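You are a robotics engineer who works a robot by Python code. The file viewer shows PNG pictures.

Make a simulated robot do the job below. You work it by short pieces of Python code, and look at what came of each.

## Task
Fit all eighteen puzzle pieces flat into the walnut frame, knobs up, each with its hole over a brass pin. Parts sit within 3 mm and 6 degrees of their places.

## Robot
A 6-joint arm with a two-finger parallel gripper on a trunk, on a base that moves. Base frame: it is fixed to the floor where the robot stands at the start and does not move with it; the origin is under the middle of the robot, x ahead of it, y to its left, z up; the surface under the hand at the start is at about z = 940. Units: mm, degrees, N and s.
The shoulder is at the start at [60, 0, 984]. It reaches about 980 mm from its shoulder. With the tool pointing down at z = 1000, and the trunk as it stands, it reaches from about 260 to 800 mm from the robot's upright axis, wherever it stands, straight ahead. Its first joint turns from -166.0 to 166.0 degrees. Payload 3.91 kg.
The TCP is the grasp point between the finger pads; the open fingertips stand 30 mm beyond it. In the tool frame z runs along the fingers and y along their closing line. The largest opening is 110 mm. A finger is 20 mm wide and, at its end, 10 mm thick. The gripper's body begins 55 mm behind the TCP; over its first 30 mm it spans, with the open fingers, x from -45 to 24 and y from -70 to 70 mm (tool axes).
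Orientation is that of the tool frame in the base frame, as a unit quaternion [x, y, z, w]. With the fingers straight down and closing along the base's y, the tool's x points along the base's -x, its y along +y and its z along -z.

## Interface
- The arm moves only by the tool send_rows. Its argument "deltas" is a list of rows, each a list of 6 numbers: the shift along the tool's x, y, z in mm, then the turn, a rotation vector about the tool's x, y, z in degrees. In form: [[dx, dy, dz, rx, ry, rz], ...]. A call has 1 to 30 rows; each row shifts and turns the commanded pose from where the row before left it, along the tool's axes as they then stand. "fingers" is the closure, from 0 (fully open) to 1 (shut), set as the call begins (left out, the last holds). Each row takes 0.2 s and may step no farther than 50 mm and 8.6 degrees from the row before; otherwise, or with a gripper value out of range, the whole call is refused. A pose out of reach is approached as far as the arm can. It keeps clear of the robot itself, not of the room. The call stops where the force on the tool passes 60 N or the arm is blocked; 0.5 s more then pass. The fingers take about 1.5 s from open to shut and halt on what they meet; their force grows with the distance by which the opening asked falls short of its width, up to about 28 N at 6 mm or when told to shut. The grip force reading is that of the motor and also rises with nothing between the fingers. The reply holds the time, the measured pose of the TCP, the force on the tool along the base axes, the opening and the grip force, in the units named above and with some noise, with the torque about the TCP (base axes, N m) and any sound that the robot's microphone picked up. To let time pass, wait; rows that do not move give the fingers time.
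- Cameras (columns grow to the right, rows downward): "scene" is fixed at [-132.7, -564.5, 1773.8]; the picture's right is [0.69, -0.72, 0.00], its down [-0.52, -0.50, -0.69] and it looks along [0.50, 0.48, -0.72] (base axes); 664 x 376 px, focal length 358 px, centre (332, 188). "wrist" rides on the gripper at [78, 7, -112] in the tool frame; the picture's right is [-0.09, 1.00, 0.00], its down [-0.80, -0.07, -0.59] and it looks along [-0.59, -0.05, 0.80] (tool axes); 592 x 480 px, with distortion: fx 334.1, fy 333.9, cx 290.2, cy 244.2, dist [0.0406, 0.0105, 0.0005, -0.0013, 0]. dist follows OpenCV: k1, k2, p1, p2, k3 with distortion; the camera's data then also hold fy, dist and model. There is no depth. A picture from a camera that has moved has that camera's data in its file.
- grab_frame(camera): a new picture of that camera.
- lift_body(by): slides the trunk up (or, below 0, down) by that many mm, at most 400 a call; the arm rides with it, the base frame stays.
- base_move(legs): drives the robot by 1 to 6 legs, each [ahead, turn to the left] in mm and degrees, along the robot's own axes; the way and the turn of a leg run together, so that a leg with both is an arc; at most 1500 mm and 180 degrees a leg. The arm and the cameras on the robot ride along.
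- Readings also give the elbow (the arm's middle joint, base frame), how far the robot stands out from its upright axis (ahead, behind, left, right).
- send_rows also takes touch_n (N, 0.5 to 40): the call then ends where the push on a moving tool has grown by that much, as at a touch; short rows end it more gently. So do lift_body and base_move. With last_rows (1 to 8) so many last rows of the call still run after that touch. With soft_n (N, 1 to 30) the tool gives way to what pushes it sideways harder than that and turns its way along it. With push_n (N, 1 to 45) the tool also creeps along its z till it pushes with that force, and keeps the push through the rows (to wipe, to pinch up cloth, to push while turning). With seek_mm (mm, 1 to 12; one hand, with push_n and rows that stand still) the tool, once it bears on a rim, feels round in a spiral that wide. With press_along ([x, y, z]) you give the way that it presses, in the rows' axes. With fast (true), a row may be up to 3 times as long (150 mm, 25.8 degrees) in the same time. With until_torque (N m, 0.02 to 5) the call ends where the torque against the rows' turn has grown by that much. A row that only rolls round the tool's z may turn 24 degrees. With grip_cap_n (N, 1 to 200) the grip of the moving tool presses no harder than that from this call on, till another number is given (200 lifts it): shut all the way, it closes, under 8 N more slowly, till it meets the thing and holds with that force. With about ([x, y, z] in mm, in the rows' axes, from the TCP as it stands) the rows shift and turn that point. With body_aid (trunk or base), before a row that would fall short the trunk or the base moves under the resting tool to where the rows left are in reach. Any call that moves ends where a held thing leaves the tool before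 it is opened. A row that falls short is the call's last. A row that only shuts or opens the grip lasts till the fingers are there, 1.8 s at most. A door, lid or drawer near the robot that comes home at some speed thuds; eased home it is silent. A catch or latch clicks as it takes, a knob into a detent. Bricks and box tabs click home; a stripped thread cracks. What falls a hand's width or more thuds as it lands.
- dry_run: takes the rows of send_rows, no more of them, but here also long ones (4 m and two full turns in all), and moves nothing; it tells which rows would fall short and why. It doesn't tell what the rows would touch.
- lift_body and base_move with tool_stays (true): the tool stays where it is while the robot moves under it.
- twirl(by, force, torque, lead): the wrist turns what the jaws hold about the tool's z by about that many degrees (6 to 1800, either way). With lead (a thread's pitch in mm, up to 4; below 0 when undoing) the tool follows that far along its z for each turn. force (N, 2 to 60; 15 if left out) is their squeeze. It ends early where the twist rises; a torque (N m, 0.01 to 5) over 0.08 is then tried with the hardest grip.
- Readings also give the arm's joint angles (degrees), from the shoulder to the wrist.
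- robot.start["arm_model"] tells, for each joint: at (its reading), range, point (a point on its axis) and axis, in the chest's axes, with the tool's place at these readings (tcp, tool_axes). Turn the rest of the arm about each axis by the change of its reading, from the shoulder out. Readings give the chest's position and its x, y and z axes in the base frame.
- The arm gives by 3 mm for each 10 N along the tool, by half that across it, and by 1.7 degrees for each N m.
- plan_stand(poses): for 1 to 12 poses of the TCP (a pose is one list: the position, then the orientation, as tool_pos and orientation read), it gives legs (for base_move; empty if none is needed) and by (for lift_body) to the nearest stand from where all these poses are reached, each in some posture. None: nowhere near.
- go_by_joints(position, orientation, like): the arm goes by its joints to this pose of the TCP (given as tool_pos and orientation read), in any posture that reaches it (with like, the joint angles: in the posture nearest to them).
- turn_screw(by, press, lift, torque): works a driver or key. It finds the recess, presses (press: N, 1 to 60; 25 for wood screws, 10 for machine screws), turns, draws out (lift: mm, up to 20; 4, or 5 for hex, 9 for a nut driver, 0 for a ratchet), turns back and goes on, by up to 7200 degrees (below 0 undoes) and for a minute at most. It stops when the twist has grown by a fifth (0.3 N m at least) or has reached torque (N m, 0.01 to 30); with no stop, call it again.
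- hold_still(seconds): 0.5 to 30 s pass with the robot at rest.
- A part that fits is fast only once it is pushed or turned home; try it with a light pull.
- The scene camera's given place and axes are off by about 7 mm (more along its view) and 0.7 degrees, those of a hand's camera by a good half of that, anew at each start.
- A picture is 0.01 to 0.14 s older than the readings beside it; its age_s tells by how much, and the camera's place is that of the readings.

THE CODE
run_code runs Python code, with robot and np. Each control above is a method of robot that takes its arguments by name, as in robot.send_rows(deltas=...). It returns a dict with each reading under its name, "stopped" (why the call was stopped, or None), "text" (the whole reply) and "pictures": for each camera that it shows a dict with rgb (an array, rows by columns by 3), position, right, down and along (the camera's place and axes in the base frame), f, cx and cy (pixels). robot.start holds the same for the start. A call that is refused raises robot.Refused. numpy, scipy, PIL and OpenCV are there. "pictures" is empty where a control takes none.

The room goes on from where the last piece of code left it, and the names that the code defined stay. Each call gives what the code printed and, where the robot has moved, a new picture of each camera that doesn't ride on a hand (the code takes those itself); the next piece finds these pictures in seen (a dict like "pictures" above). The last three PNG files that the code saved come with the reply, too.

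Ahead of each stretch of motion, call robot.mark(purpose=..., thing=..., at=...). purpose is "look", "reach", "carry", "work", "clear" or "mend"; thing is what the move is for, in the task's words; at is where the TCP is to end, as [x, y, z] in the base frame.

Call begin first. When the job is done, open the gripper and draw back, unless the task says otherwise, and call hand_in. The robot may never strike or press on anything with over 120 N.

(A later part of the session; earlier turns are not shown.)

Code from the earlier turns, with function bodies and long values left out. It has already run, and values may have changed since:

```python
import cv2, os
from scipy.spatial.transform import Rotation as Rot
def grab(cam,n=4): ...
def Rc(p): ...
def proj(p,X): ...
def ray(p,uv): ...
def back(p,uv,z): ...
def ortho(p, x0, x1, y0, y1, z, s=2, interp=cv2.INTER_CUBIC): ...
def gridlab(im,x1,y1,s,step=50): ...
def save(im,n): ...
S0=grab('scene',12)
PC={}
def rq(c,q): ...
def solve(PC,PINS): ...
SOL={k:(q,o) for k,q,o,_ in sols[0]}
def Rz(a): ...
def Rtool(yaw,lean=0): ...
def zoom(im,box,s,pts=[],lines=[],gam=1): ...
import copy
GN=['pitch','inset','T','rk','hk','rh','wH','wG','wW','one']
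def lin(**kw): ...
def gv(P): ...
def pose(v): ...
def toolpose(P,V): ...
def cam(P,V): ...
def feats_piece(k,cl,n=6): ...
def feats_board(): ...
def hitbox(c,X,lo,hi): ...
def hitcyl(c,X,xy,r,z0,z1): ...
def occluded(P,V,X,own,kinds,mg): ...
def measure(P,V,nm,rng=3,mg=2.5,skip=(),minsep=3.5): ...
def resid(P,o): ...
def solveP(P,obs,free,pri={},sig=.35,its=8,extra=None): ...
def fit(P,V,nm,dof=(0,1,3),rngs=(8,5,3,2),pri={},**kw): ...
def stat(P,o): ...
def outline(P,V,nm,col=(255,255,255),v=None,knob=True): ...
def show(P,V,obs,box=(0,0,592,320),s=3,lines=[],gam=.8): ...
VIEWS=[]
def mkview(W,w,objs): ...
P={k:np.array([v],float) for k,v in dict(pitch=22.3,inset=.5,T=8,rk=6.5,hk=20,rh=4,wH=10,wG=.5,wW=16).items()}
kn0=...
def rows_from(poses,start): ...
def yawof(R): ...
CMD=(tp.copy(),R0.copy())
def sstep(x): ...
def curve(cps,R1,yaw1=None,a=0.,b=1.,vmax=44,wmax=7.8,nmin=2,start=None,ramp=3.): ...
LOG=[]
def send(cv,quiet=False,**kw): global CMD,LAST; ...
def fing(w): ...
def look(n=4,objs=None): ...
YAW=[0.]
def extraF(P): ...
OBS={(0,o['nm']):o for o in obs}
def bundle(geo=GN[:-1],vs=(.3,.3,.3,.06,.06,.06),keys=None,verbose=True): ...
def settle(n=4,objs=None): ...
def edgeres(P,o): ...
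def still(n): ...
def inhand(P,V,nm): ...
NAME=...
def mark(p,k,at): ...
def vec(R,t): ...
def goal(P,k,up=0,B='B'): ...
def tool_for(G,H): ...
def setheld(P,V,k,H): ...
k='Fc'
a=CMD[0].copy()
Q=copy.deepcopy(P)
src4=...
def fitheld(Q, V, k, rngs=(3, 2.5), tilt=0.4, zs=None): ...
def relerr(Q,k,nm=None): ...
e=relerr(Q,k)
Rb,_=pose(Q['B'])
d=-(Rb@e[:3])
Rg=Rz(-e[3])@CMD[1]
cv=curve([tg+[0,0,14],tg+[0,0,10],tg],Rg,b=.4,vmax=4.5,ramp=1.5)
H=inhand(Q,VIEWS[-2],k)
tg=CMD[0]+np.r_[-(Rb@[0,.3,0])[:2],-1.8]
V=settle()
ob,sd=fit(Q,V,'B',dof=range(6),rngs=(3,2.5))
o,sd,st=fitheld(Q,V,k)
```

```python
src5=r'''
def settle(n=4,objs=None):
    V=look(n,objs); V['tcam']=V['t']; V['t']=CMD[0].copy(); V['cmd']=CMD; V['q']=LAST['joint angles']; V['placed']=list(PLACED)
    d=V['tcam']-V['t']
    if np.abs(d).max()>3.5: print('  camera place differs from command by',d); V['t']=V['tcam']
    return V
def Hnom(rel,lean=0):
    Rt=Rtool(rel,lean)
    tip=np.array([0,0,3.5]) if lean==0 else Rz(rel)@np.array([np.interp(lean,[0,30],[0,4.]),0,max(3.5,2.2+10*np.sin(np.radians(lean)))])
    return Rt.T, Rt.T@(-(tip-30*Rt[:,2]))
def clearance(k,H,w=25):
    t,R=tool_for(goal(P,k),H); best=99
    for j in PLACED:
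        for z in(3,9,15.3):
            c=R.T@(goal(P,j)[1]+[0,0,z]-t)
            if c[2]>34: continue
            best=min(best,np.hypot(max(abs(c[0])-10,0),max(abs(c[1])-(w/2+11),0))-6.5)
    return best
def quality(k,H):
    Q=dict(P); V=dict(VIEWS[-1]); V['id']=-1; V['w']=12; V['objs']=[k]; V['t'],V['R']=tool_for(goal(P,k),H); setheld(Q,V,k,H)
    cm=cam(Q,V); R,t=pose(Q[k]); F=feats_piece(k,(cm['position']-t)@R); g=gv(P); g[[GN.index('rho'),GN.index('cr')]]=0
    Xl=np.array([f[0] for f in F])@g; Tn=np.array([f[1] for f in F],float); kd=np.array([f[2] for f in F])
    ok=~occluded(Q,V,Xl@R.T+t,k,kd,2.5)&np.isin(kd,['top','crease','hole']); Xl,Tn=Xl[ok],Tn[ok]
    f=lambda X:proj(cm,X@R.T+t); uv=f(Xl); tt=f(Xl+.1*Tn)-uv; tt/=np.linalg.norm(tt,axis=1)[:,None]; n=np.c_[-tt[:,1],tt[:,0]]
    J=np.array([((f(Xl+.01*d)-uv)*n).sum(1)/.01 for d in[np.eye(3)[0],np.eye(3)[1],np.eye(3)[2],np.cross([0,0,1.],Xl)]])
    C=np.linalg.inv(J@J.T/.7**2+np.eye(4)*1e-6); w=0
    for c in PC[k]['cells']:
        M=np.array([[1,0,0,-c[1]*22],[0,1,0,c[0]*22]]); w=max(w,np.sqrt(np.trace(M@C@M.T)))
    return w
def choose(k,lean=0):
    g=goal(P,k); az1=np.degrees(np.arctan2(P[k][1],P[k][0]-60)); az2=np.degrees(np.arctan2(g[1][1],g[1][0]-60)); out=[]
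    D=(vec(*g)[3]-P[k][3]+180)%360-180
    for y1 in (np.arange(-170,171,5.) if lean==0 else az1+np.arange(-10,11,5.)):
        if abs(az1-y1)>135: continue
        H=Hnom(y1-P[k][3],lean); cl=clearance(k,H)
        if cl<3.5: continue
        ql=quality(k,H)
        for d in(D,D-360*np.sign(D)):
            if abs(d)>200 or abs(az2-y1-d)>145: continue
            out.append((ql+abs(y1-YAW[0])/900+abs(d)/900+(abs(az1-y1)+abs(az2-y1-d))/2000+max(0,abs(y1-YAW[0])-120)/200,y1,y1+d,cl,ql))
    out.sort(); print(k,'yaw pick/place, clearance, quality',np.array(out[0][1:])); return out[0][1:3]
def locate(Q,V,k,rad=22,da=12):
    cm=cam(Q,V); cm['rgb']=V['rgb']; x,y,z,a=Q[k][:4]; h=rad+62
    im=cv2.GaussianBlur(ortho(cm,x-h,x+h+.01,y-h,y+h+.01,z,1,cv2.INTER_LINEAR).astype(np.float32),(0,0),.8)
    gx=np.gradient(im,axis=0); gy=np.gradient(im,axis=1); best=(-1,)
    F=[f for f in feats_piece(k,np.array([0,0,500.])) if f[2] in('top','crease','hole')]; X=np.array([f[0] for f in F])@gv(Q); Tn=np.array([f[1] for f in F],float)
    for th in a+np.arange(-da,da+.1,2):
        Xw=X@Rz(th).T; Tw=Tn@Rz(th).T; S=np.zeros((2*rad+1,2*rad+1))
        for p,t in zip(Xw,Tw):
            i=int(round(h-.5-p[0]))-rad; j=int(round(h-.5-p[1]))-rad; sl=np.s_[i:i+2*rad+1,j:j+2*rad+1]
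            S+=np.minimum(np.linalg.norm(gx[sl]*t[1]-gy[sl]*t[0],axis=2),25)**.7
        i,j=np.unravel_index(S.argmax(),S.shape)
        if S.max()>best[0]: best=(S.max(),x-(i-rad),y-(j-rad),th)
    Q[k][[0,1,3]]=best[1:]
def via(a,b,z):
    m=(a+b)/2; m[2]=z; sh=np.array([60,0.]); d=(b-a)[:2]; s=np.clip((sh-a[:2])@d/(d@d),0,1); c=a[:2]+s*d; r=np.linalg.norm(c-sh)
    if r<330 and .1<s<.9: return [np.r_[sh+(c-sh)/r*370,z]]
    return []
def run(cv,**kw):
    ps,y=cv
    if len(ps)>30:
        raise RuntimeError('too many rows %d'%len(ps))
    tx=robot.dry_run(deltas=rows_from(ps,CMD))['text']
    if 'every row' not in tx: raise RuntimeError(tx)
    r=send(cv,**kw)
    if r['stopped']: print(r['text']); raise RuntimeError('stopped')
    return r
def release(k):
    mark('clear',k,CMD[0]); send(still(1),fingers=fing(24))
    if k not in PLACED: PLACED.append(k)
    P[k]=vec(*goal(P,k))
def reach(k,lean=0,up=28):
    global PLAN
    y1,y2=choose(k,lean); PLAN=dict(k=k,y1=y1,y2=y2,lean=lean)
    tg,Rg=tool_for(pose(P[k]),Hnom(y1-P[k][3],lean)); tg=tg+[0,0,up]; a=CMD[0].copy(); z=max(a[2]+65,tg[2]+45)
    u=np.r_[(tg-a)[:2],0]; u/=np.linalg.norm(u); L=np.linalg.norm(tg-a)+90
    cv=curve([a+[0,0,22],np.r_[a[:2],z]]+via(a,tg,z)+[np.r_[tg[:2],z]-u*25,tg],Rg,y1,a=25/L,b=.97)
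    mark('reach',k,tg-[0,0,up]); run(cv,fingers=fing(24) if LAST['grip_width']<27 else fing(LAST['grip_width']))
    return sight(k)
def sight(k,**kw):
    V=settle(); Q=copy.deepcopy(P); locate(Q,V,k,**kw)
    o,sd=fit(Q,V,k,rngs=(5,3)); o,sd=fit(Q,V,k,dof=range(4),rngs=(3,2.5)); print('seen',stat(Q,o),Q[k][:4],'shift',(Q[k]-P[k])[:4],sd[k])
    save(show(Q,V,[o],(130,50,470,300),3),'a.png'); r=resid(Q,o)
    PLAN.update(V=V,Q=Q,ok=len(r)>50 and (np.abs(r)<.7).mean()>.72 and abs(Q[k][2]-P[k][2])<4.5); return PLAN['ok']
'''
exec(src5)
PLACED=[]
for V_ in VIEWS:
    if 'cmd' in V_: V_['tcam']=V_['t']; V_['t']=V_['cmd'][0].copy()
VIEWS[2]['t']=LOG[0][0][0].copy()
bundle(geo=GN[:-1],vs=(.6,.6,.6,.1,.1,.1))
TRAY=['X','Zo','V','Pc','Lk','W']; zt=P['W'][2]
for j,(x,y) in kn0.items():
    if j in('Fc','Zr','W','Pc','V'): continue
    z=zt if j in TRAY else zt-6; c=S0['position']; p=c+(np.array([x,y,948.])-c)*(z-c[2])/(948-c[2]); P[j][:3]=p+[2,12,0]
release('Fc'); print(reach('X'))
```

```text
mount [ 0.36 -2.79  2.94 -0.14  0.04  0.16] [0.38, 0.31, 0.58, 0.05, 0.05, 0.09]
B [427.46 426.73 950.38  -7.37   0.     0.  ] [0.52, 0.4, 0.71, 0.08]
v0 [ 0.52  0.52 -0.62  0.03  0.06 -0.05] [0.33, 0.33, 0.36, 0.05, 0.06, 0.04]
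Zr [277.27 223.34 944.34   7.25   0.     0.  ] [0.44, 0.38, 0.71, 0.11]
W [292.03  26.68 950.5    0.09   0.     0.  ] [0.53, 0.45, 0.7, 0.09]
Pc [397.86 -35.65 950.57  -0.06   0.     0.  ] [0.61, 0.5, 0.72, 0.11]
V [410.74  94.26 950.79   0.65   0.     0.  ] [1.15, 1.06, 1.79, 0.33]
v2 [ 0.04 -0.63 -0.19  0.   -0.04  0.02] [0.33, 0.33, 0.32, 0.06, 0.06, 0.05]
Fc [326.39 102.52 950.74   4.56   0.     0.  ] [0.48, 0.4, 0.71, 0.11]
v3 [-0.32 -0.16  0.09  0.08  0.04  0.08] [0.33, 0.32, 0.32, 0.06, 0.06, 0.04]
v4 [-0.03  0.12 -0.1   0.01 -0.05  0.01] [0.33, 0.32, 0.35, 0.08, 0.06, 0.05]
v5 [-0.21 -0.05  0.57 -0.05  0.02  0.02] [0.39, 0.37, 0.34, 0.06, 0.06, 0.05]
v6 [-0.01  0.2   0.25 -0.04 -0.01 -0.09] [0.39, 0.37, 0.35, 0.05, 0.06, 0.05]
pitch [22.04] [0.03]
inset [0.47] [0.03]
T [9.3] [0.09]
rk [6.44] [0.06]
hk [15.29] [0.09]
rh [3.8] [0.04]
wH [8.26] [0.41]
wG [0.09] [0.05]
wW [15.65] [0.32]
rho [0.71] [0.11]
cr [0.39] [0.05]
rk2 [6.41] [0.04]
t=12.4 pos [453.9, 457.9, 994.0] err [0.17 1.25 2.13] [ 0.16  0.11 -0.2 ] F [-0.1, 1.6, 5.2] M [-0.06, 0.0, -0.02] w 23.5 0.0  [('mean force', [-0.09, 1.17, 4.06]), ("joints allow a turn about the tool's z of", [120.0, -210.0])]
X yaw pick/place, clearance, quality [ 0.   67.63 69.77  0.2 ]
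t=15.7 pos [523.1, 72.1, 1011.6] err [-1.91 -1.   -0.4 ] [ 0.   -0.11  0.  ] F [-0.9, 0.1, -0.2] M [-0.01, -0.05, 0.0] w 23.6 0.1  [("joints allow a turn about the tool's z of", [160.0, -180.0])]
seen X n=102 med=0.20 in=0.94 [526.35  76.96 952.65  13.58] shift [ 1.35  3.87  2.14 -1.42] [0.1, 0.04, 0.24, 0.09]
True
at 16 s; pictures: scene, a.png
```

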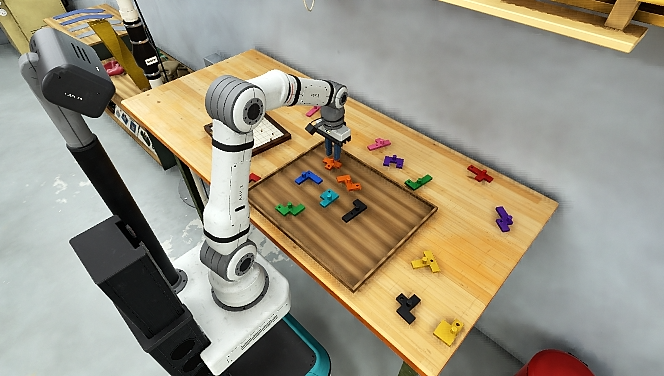

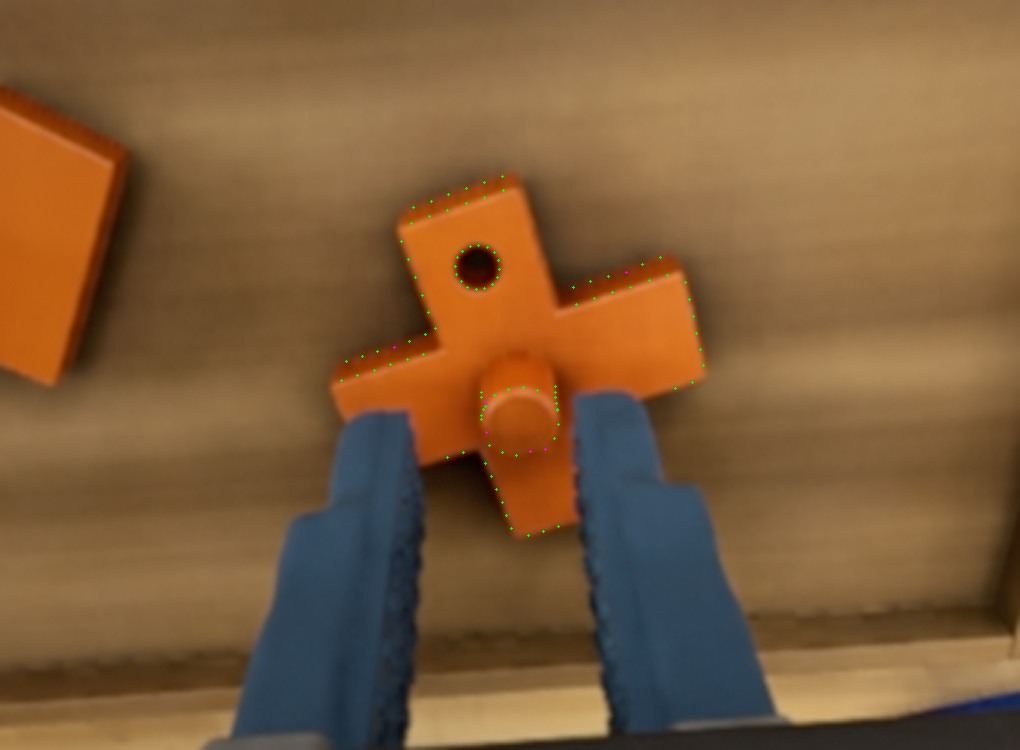

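```python
src6=r'''
def Hnom(rel,lean=0):
    Rt=Rtool(rel,lean)
    tip=Rz(rel)@np.array([np.interp(lean,[0,30],[0,4.]),0,max(3.0,1.8+10*np.sin(np.radians(lean)))])
    return Rt.T, Rt.T@(-(tip-Rt@np.array([-.6,0,33.])))
def grasp():
    global H
    k=PLAN['k']; Q=PLAN['Q']; P[k]=Q[k].copy()
    tg,Rg=tool_for(pose(P[k]),Hnom(PLAN['y1']-P[k][3],PLAN['lean']))
    mark('reach',k,tg); up=CMD[0][2]-tg[2]
    run(curve([tg+[0,0,up*.8],tg+[0,0,up*.5],tg],Rg,PLAN['y1'],vmax=13,ramp=1.6))
    r=send(still(1),fingers=1.0)
    V=settle(); Q=copy.deepcopy(P); fit(Q,V,k,rngs=(5,3)); o,sd,st=fitheld(Q,V,k); H=inhand(Q,V,k); PLAN['H0']=H; PLAN['Vg']=V
    print('held',st,H[1],'moved',Q[k]-P[k],sd)
    save(show(Q,V,[o],(130,50,470,300),3),'a.png')
    return 10.5<r['grip_width']<13.5 and abs(H[1][1])<1.5
def fitboard(Q,V,rngs=(8,5,3)):
    def sync():
        for j in V['placed']: R,t=pose(Q['B']); Q[j]=vec(R@REL[j][0],t+R@REL[j][1]) if j in REL else vec(*goal(Q,j))
    for rng in rngs: sync(); ob,sd=fit(Q,V,'B',dof=(0,1,3) if rng>5 else range(4),rngs=(rng,))
    for rng in(3,2.5): sync(); ob,sd=fit(Q,V,'B',dof=range(6),rngs=(rng,),pri={'B':(P['B'],[5,5,2,1,.12,.12])})
    sync(); print('board',stat(Q,ob),Q['B'],sd['B']); return ob
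def neighbours(Q,V):
    out=[]
    for j in V['placed']:
        Q2=copy.deepcopy(Q); o,sd=fit(Q2,V,j,rngs=(2.5,2),skip=('bot','ktop','kside'),mg=0,pri={j:(Q[j],[1,1,1,1.5,1,1])})
        if o is None: continue
        out.append(o)
        if max(sd[j])<.35: print('   ',stat(Q2,o),relerr(Q2,j)[[0,1,3]],sd[j])
    return out
def check(k,zs=None,fn='b.png',nb=True):
    V=settle(); Q=copy.deepcopy(P); setheld(Q,V,k,H); ob=fitboard(Q,V); print('rigid err',relerr(Q,k)); PLAN['Qr']=copy.deepcopy(Q)
    o,sd,st=fitheld(Q,V,k,zs=zs); H1=inhand(Q,V,k)
    print('held',st,H1[1],Rot.from_matrix(H1[0]@H[0].T).as_rotvec(degrees=True),sd); print('fit err',relerr(Q,k))
    ns=neighbours(Q,V) if nb else []
    save(show(Q,V,[o,ob]+ns),fn); PLAN.update(V=V,Q=Q,ob=ob,o=o); return relerr(Q,k)
def carry(up=15):
    k=PLAN['k']; tg,Rg=tool_for(goal(P,k,up),H); a=CMD[0].copy(); z=tg[2]+55; L=np.linalg.norm(tg-a)+110
    y=yawof(Rg); Rg=Rtool(y,PLAN['lean']); tg=goal(P,k,up)[1]-Rg@H[1]
    cv=curve([a+[0,0,28],np.r_[a[:2],z]]+via(a,tg,z)+[np.r_[tg[:2],z],tg+[0,0,22],tg],Rg,PLAN['y2'],a=30/L,b=1-30/L,vmax=42 if L<1000 else 46)
    mark('carry',k,tg-[0,0,up]); run(cv)
    return check(k,zs=.35)
'''
exec(src6); REL={}
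if grasp(): carry()
```

```text
t=16.8 pos [526.5, 77.6, 989.4] err [0.75 0.64 0.75] [-0.11 -0.23  0.  ] F [-0.6, 0.4, -0.5] M [0.0, 0.02, -0.03] w 23.6 0.1  [("joints allow a turn about the tool's z of", [160.0, -180.0])]
t=17.6 pos [526.6, 77.7, 989.2] err [0.85 0.74 0.55] [-0.   -0.23 -0.  ] F [-0.3, 0.7, 0.5] M [-0.01, -0.05, -0.02] w 11.6 27.6  [('mean force', [-0.12, -0.05, -0.19]), ("joints allow a turn about the tool's z of", [160.0, -180.0])]
held X n=78 med=0.11 in=0.99 [0.3  8.72 0.35 3.78] [-0.33 -0.27 37.29] moved [-0.15 -0.33 -1.29 -0.09 -0.05 -0.34] [0.17, 0.04, 0.33, 0.12, 0.26, 0.23]
t=20.9 pos [487.1, 363.5, 1013.4] err [1.51 0.1  1.42] [-0.06  0.09 -0.04] F [-0.4, 0.2, -0.6] M [-0.01, -0.01, 0.04] w 11.5 28.0  [("joints allow a turn about the tool's z of", [200.0, -140.0])]
board B n=240 med=0.09 in=1.00 [426.16 427.46 949.35  -7.34  -0.14   0.15] [0.03, 0.04, 0.06, 0.02, 0.04, 0.05]
rigid err [ 1.22 -0.67 16.03 -0.16  0.32 -0.01]
held X n=78 med=0.14 in=0.92 [0.37 8.82 0.38 3.83] [-0.19 -0.22 37.26] [0.32 0.3  0.18] [0.06, 0.13, 0.25, 0.12, 0.25, 0.27]
fit err [ 1.14 -0.8  16.06 -0.34 -0.05 -0.25]
    Fc n=23 med=0.06 in=1.00 [-0.45 -0.59 -0.61] [0.07, 0.1, 0.24]
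at 21 s; pictures: scene, a.png, b.png
```

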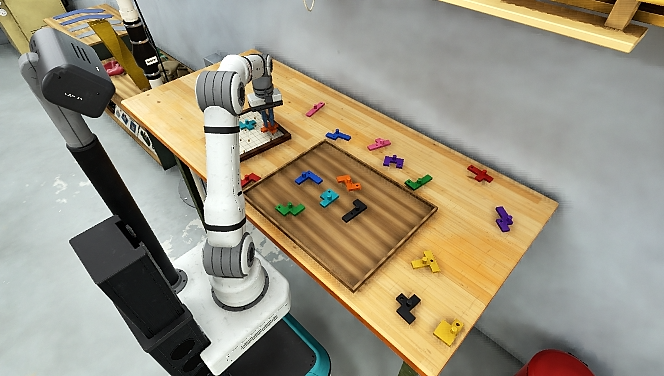

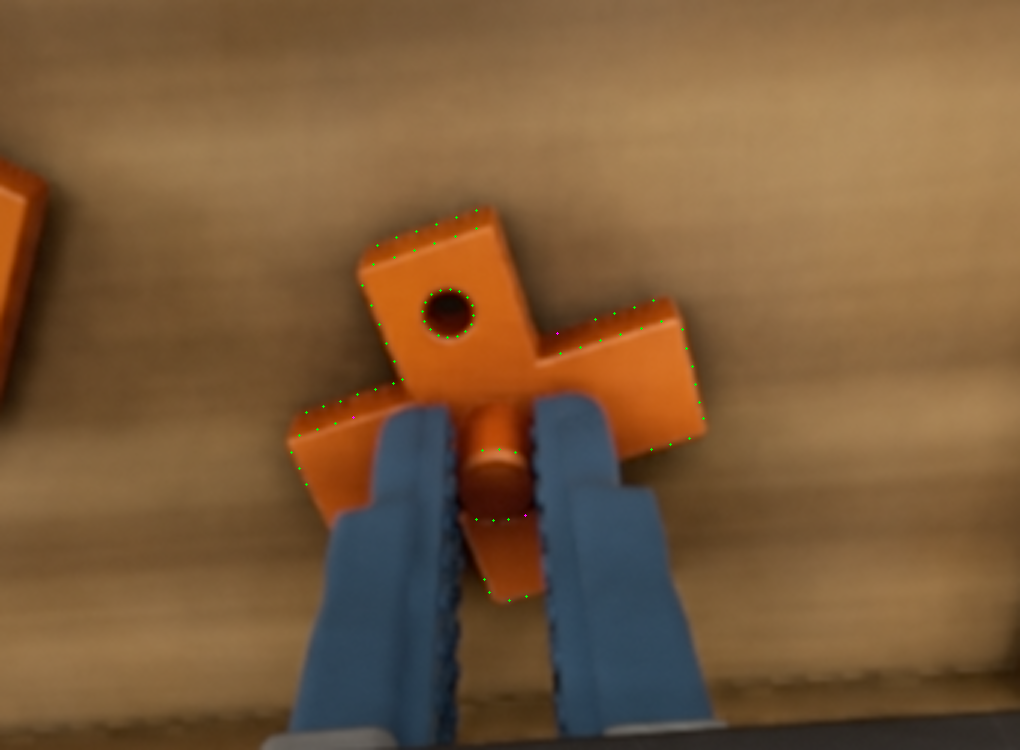

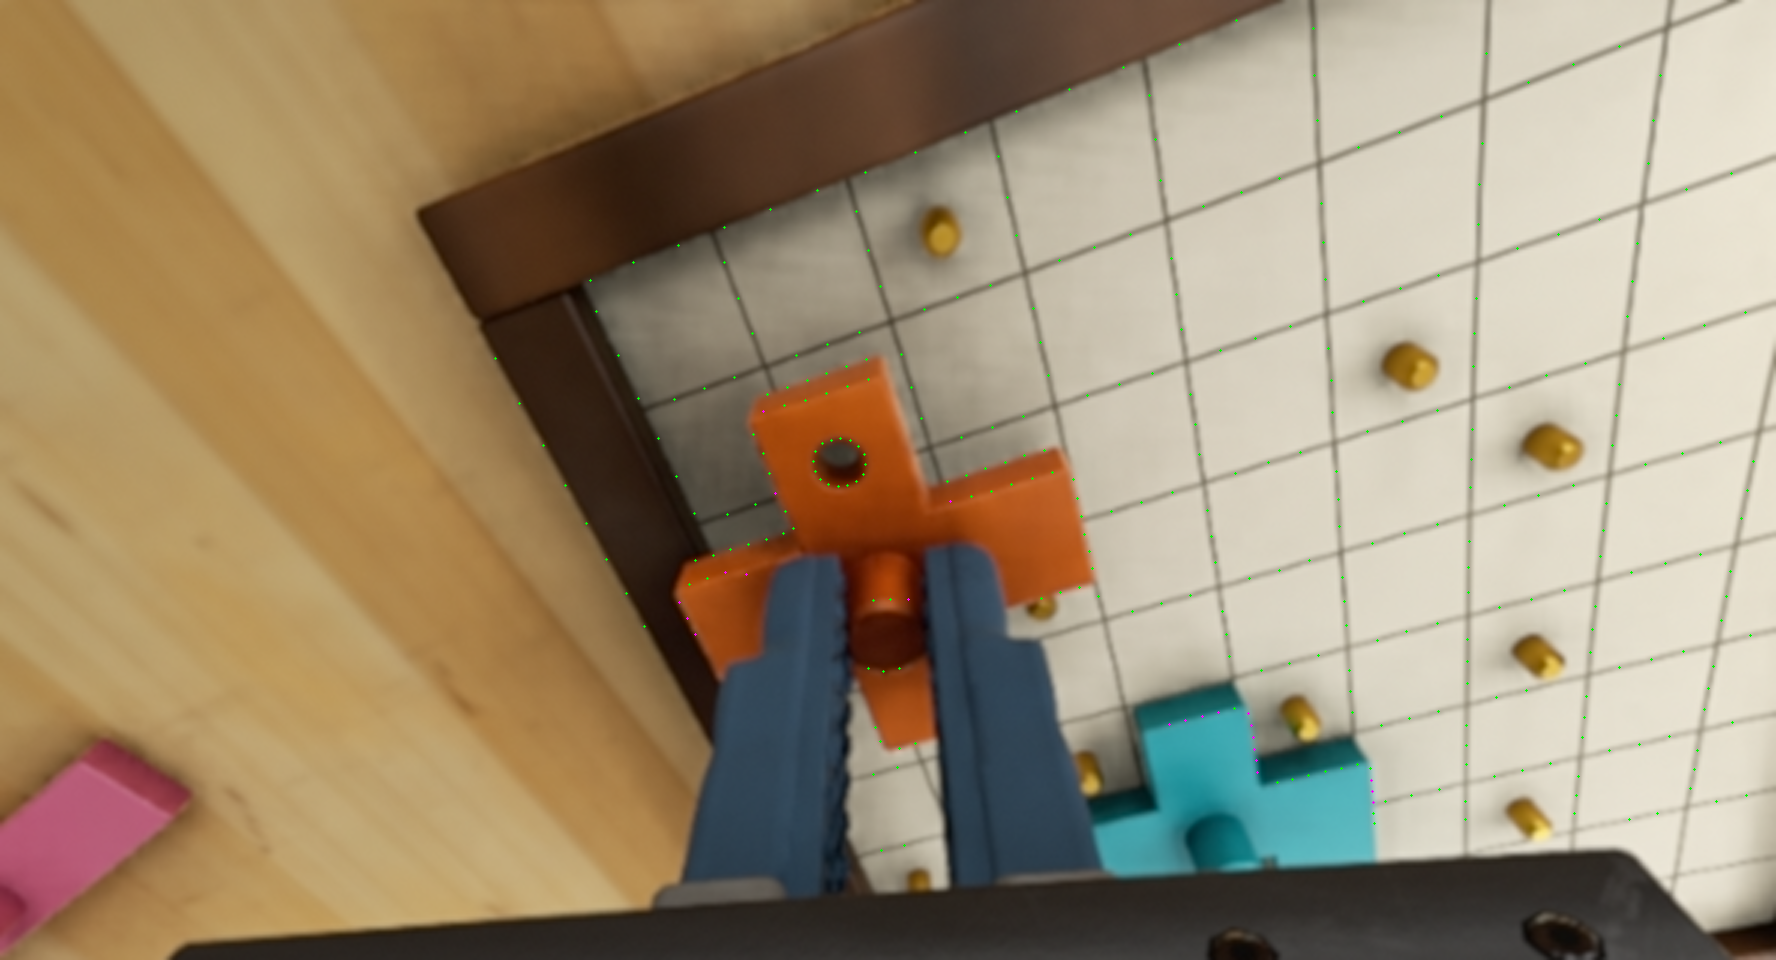

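```python
src7=r'''
def lower(e=None,press=1.3,touch=8):
    global H,CMD
    k=PLAN['k']; Q=PLAN['Q']; H=inhand(Q,PLAN['V'],k); OBS[(PLAN['V']['id'],'B')]=PLAN['ob']
    e=relerr(Q,k) if e is None else np.array(e,float)
    tg=CMD[0]-Rz(Q['B'][3])@e[:3]-[0,0,press]; Rg=Rz(-e[3])@CMD[1]; tg=tg+(CMD[1]-Rg)@H[1]; h=e[2]+press
    zs=[z for z in (h-1.5,h-3.5,h-7.5,h-12) if z>3]+[1.,0.]
    mark('carry',k,tg); r=send(([(tg+[0,0,z],Rg) for z in zs],YAW[0]-e[3]),touch_n=touch)
    if r['stopped']:
        print(r['text']); CMD=(np.r_[tg[:2],r['tool_pos'][2]-1],Rg)
    e=check(k,zs=.35); return e
'''
exec(src7); e=lower()
save(show(PLAN['Q'],PLAN['V'],[],(180,80,420,290),6),'a.png')
```

```text
t=22.3 pos [485.2, 365.4, 997.8] err [0.64 1.07 3.19] [ 0.22 -0.12  0.1 ] F [-0.4, 0.4, 1.1] M [-0.03, 0.03, -0.02] w 11.5 27.8  [("joints allow a turn about the tool's z of", [200.0, -140.0])]
board B n=198 med=0.10 in=1.00 [427.09 427.45 948.68  -7.29  -0.07   0.04] [0.03, 0.03, 0.06, 0.02, 0.04, 0.05]
rigid err [-0.81 -0.01 -0.67  0.12  0.   -0.32]
held X n=78 med=0.17 in=0.97 [ 0.39 11.05  0.48  3.79] [-0.07 -0.38 37.3 ] [-0.03  0.43  0.27] [0.06, 0.13, 0.25, 0.13, 0.26, 0.26]
fit err [-0.68 -0.17 -0.71 -0.15 -0.41 -0.19]
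at 22 s; pictures: scene, b.png, a.png
```

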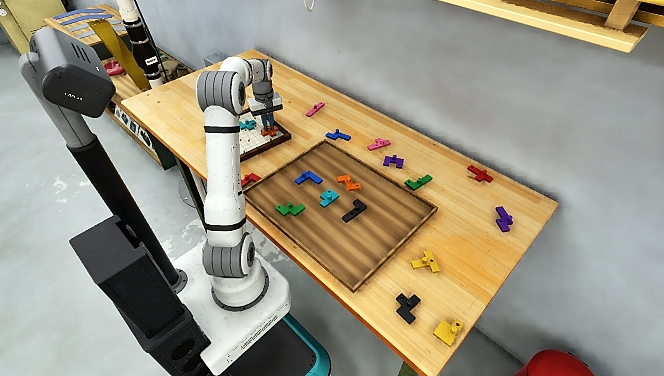

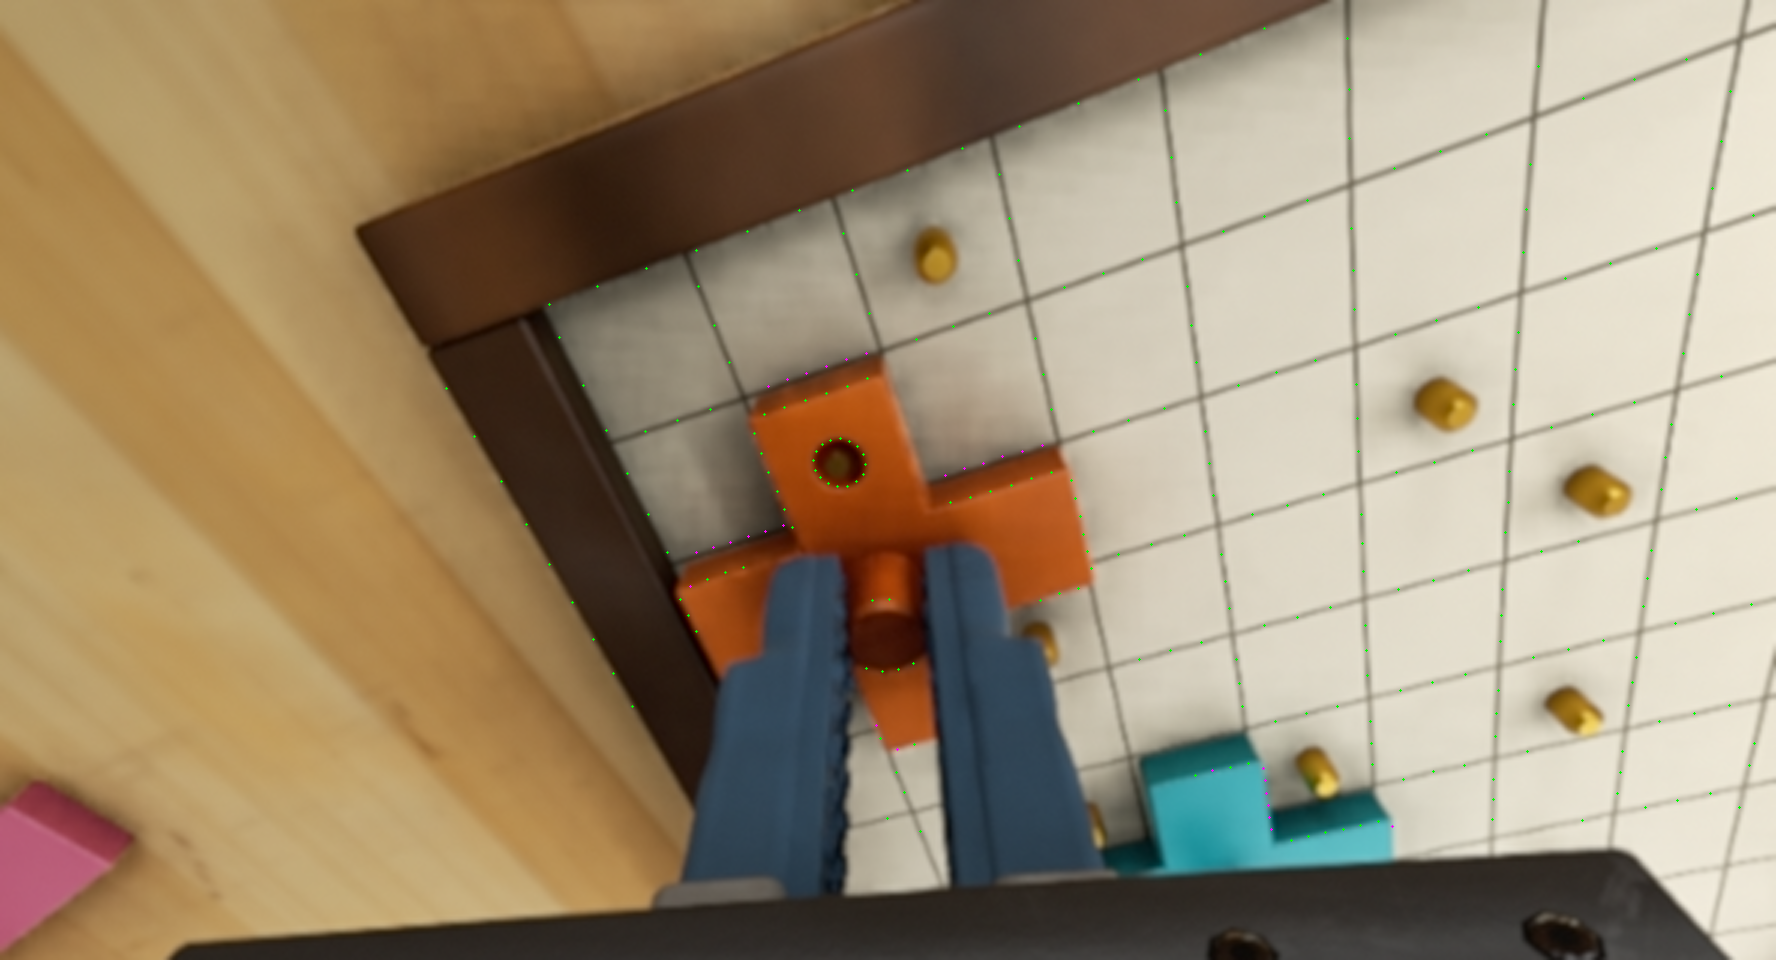

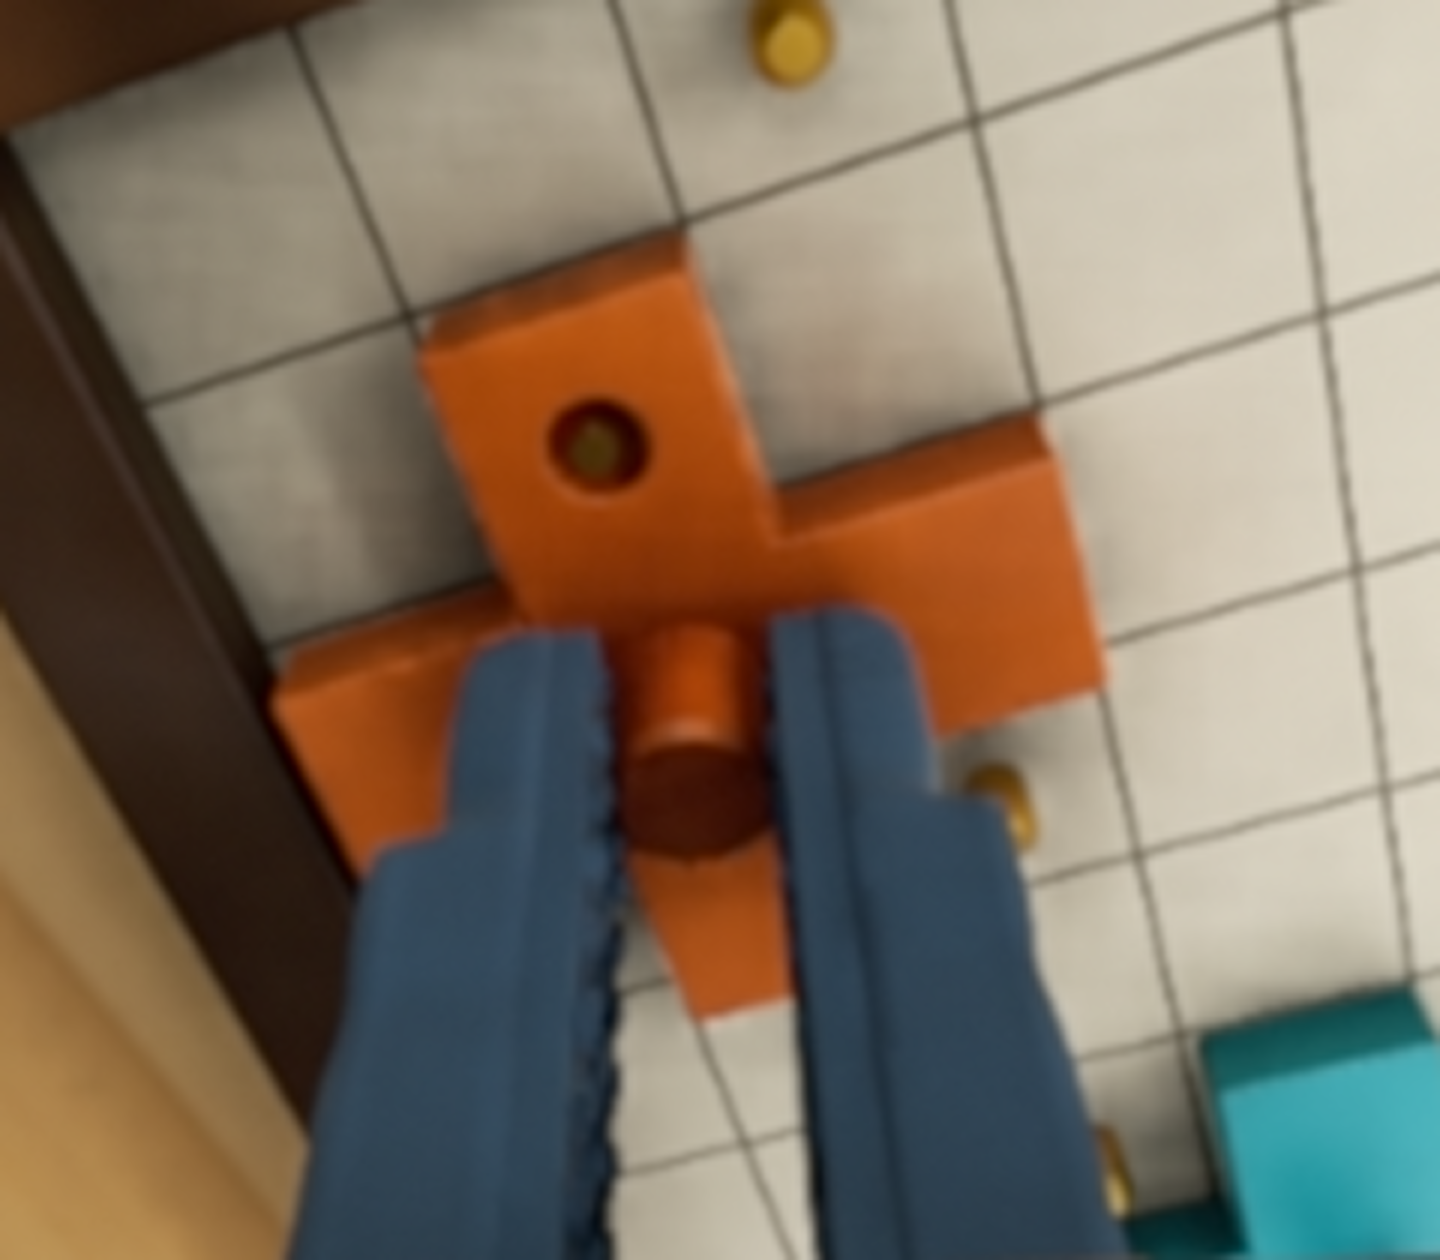

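```python
for c,r in LOG: print(r['clock'],r['chest position'],r['chest axes'][2],r['robot x, y, heading'],r['joint angles'],np.array(r['tool_pos'])-c[0])
r=robot.hold_still(seconds=.5); print(r['tool_pos'],r['force'],r['orientation'],r.get('mean force'))
e=check('X',zs=.35,nb=False)
for V_ in VIEWS[3:]: print(V_['tcam']-V_['cmd'][0],Rot.from_matrix(V_['R']@V_['cmd'][1].T).as_rotvec(degrees=True),V_['age_s'])
```

```text
2.5 [-0.2, -0.7, 983.1] [0.0, 0.0, 1.0] [-1.3, -3.2, -0.0] [-31.5, -20.5, 0.0, 137.6, -0.1, 62.9, 16.5] [-0.88 -1.28  1.4 ]
4.0 [-0.3, -0.7, 983.1] [-0.0001, 0.0, 1.0] [-1.3, -3.2, -0.0] [-21.2, -11.9, 0.0, 135.5, -0.1, 56.4, 6.2] [ 0.08 -0.06  1.6 ]
5.0 [-0.2, -0.6, 983.1] [0.0, 0.0001, 1.0] [-1.3, -3.2, -0.0] [-21.2, -10.0, 0.0, 137.1, -0.1, 52.8, 6.2] [0.05 1.03 2.03]
5.8 [-0.3, -0.7, 983.1] [-0.0001, 0.0, 1.0] [-1.3, -3.2, -0.0] [-21.2, -10.0, 0.0, 137.1, -0.1, 52.8, 6.2] [-0.05  1.03  2.13]
9.4 [0.0, -0.5, 983.1] [0.0002, 0.0002, 1.0] [-1.3, -3.2, -0.0] [-49.2, 31.5, 0.0, 77.9, 0.1, 70.8, 46.0] [ 0.99 -0.25  0.84]
10.9 [0.0, -0.5, 983.1] [0.0002, 0.0001, 1.0] [-1.3, -3.2, -0.0] [-49.2, 32.4, 0.0, 79.3, 0.1, 68.5, 46.0] [ 0.33 -0.75  1.33]
11.6 [-0.2, -0.7, 983.2] [0.0, 0.0, 1.0] [-1.3, -3.2, -0.0] [-49.2, 32.3, 0.0, 79.6, 0.1, 68.2, 46.0] [ 0.27 -0.55  2.03]
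12.4 [-0.4, -0.7, 983.1] [-0.0002, 0.0, 1.0] [-1.3, -3.2, -0.0] [-49.3, 32.3, 0.0, 79.6, 0.1, 68.1, 46.0] [0.17 1.25 2.13]
15.7 [0.0, -0.6, 983.1] [0.0002, 0.0001, 1.0] [-1.3, -3.2, -0.0] [-8.9, 13.2, 0.0, 106.0, 0.0, 60.7, 8.9] [-1.91 -1.   -0.4 ]
16.8 [0.0, -0.7, 983.1] [0.0002, 0.0, 1.0] [-1.3, -3.2, -0.0] [-9.5, 14.8, 0.0, 107.6, -0.1, 57.5, 9.5] [0.75 0.64 0.75]
17.6 [-0.1, -0.7, 983.1] [0.0001, 0.0, 1.0] [-1.3, -3.2, -0.0] [-9.5, 14.8, 0.0, 107.6, -0.1, 57.4, 9.5] [0.85 0.74 0.55]
20.9 [0.0, -0.6, 983.1] [0.0002, 0.0001, 1.0] [-1.3, -3.2, -0.0] [-40.4, 25.3, 0.0, 87.8, 0.1, 66.9, -28.7] [1.51 0.1  1.42]
22.3 [-0.2, -0.7, 983.2] [0.0, 0.0, 1.0] [-1.3, -3.2, -0.0] [-40.6, 25.9, 0.0, 89.5, 0.1, 64.4, -28.9] [0.64 1.07 3.19]
[485.2, 365.4, 997.8] [0.8, 0.7, 1.9] [-0.57, 0.821, 0.0, 0.001] [0.12, 0.53, 2.65]
board B n=198 med=0.10 in=1.00 [427.08 427.44 948.72  -7.29  -0.09   0.07] [0.03, 0.03, 0.06, 0.02, 0.04, 0.05]
rigid err [-0.81 -0.02 -0.7   0.12  0.02 -0.35]
held X n=78 med=0.17 in=0.96 [ 0.4  11.03  0.48  3.81] [-0.07 -0.39 37.31] [-0.01  0.4   0.3 ] [0.06, 0.13, 0.25, 0.13, 0.27, 0.26]
fit err [-0.67 -0.17 -0.75 -0.18 -0.37 -0.24]
[-1.07 -0.39  1.02] [-0.15  0.04 -0.03] 0.115
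[ 0.07 -0.67  1.32] [-0.05 -0.01 -0.  ] 0.109
[ 0.85 -0.83 -1.01] [-0.02  0.26 -0.19] 0.115
[-0.57  0.14 -0.5 ] [-0.02  0.24 -0.21] 0.093
[-0.85 -0.4   1.22] [ 0.02  0.15 -0.22] 0.091
[-0.54 -1.46 -1.82] [-0.07  0.02 -0.02] 0.094
[-0.62 -0.58  1.6 ] [-0.09 -0.18 -0.03] 0.105
[ 2.49 -1.46  0.37] [ 0.01  0.11 -0.13] 0.111
[-0.25 -0.58  3.08] [ 0.12 -0.07  0.04] 0.089
[-0.26 -0.6   3.16] [ 0.11 -0.07  0.04] 0.098
at 23 s; pictures: scene, b.png
```

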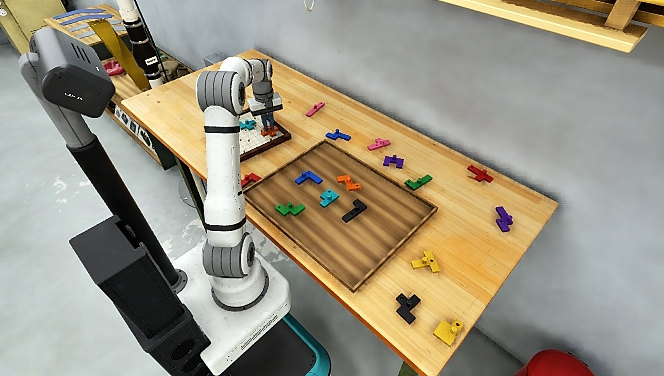

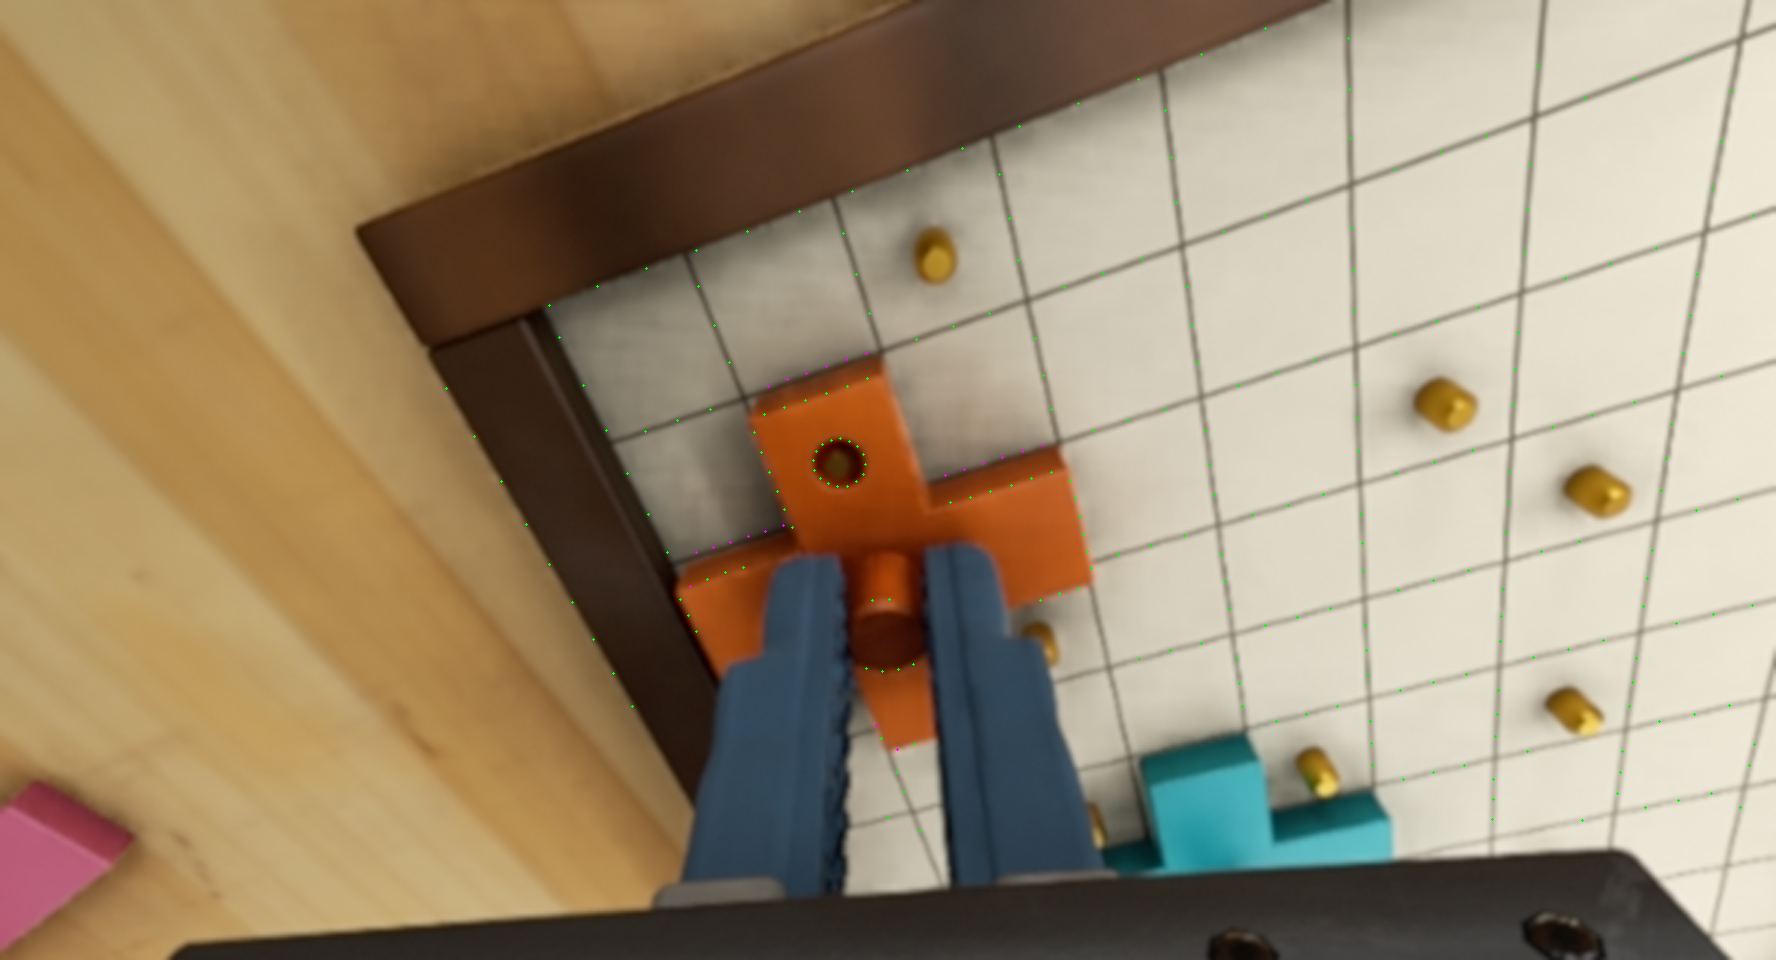

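```python
def nudge(e,dz=0.):
    k=PLAN['k']; Rg=Rz(-e[2])@CMD[1]; tg=CMD[0]-Rz(P['B'][3])@np.array([e[0],e[1],-dz])+(CMD[1]-Rg)@H[1]
    mark('carry',k,tg); send(([(tg,Rg)],YAW[0]-e[2])); return check(k,zs=.35,nb=False)
e=nudge([-.72,-.1,0],dz=.6)
```

```text
t=23.1 pos [485.2, 365.4, 997.8] err [-0.09  1.06  2.59] [ 0.07 -0.09  0.1 ] F [0.2, 0.1, 0.9] M [0.0, -0.03, 0.01] w 11.5 28.1  [("joints allow a turn about the tool's z of", [200.0, -140.0])]
board B n=198 med=0.10 in=1.00 [427.81 427.45 949.32  -7.29  -0.09   0.07] [0.03, 0.03, 0.06, 0.02, 0.04, 0.05]
rigid err [-0.81 -0.02 -0.69  0.12  0.02 -0.35]
held X n=78 med=0.18 in=0.96 [ 0.4  11.02  0.47  3.81] [-0.07 -0.39 37.31] [-0.03  0.39  0.29] [0.06, 0.13, 0.25, 0.13, 0.27, 0.26]
fit err [-0.67 -0.18 -0.75 -0.17 -0.36 -0.23]
at 23 s; pictures: scene, b.png
```

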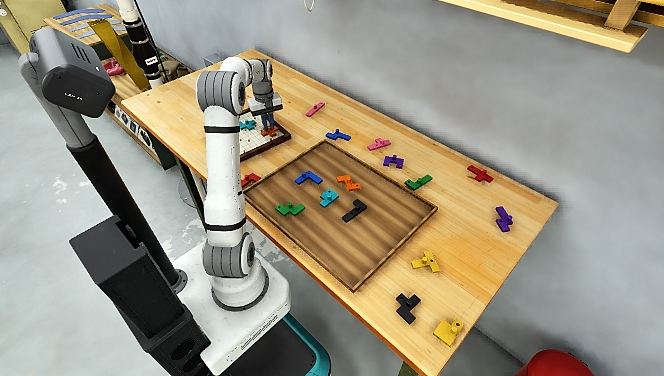

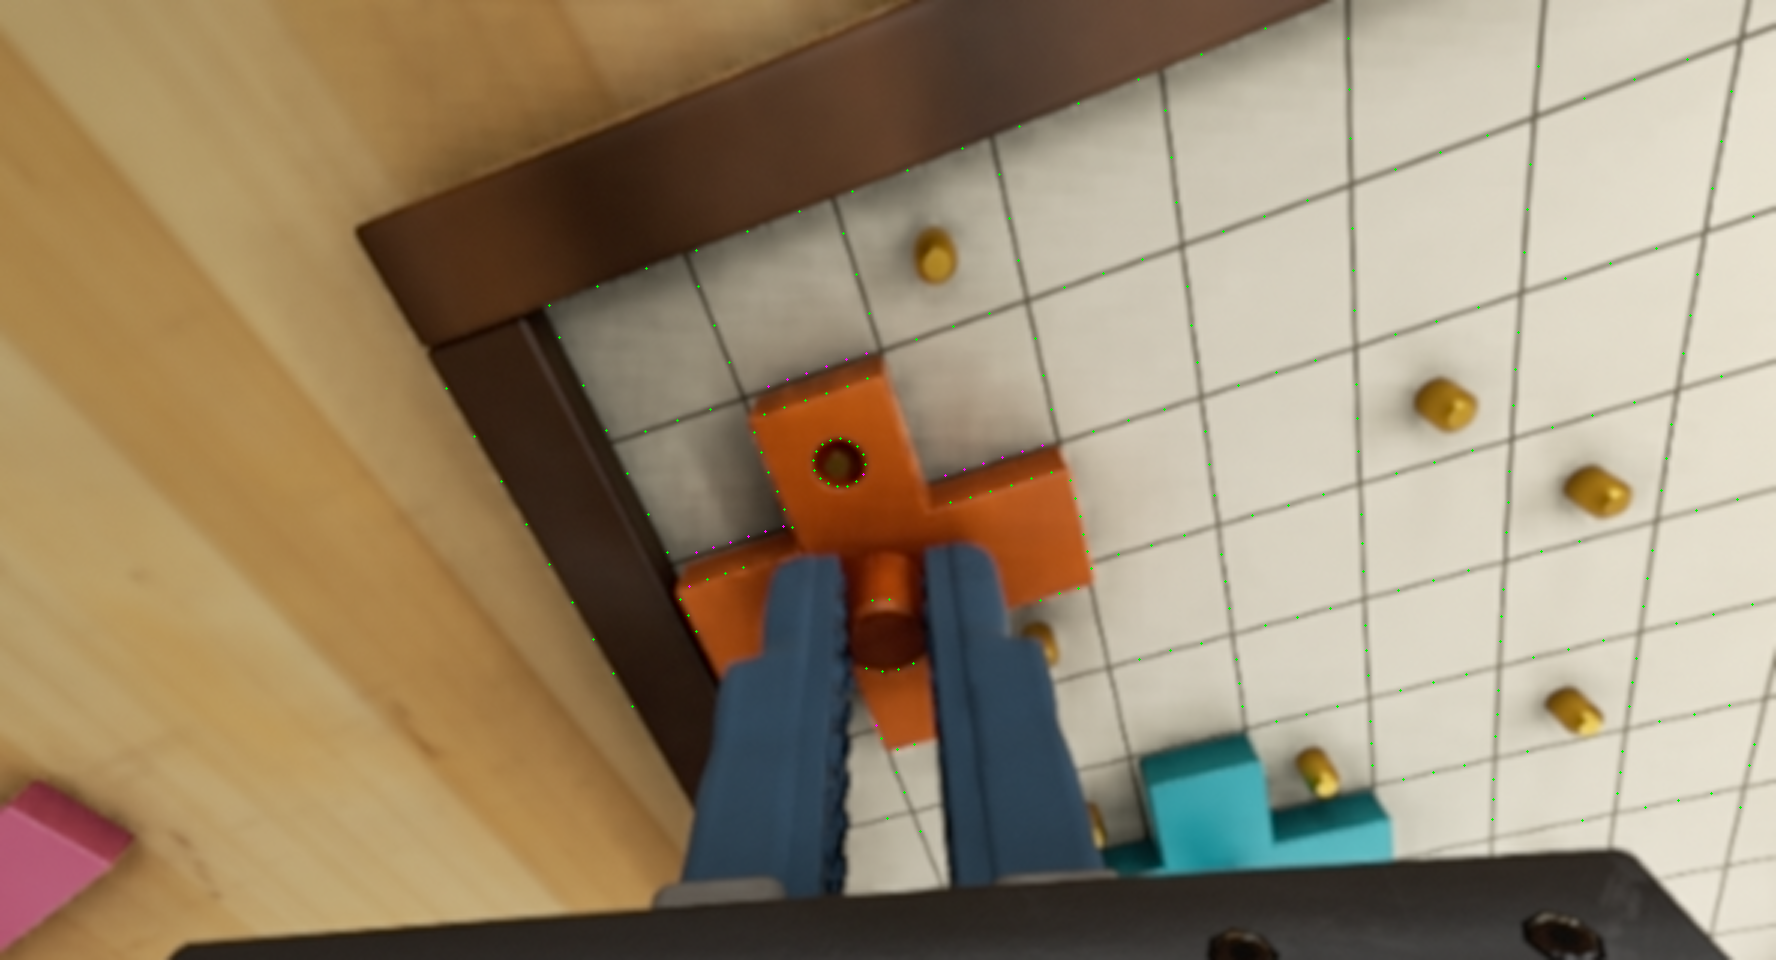

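```python
def nudge(e,dz=0.,n=2):
    k=PLAN['k']; Rg=Rz(-e[2])@CMD[1]; tg=CMD[0]-Rz(P['B'][3])@np.array([e[0],e[1],-dz])+(CMD[1]-Rg)@H[1]
    mark('carry',k,tg); r=send(([(tg,Rg)]*n,YAW[0]-e[2])); print(r['joint angles']); return check(k,zs=.35,nb=False)
e=nudge([-.7,-.1,0],dz=.3)
```

```text
t=23.6 pos [485.0, 366.1, 995.8] err [-0.99  1.75  0.29] [ 0.07 -0.09  0.1 ] F [-0.7, -0.8, 0.6] M [0.02, 0.03, 0.0] w 11.5 27.7  [("joints allow a turn about the tool's z of", [200.0, -140.0])]
[-40.6, 26.1, 0.0, 89.3, 0.1, 64.6, -28.9]
board B n=199 med=0.10 in=1.00 [428.39 427.34 949.6   -7.29  -0.13   0.1 ] [0.03, 0.03, 0.06, 0.02, 0.04, 0.05]
rigid err [-0.74  0.06 -0.69  0.12 -0.01 -0.31]
held X n=78 med=0.17 in=0.96 [ 0.4  11.17  0.48  3.82] [-0.05 -0.4  37.32] [-0.    0.48  0.3 ] [0.06, 0.13, 0.25, 0.13, 0.27, 0.26]
fit err [-0.59 -0.11 -0.75 -0.18 -0.48 -0.2 ]
at 24 s; pictures: scene, b.png
```

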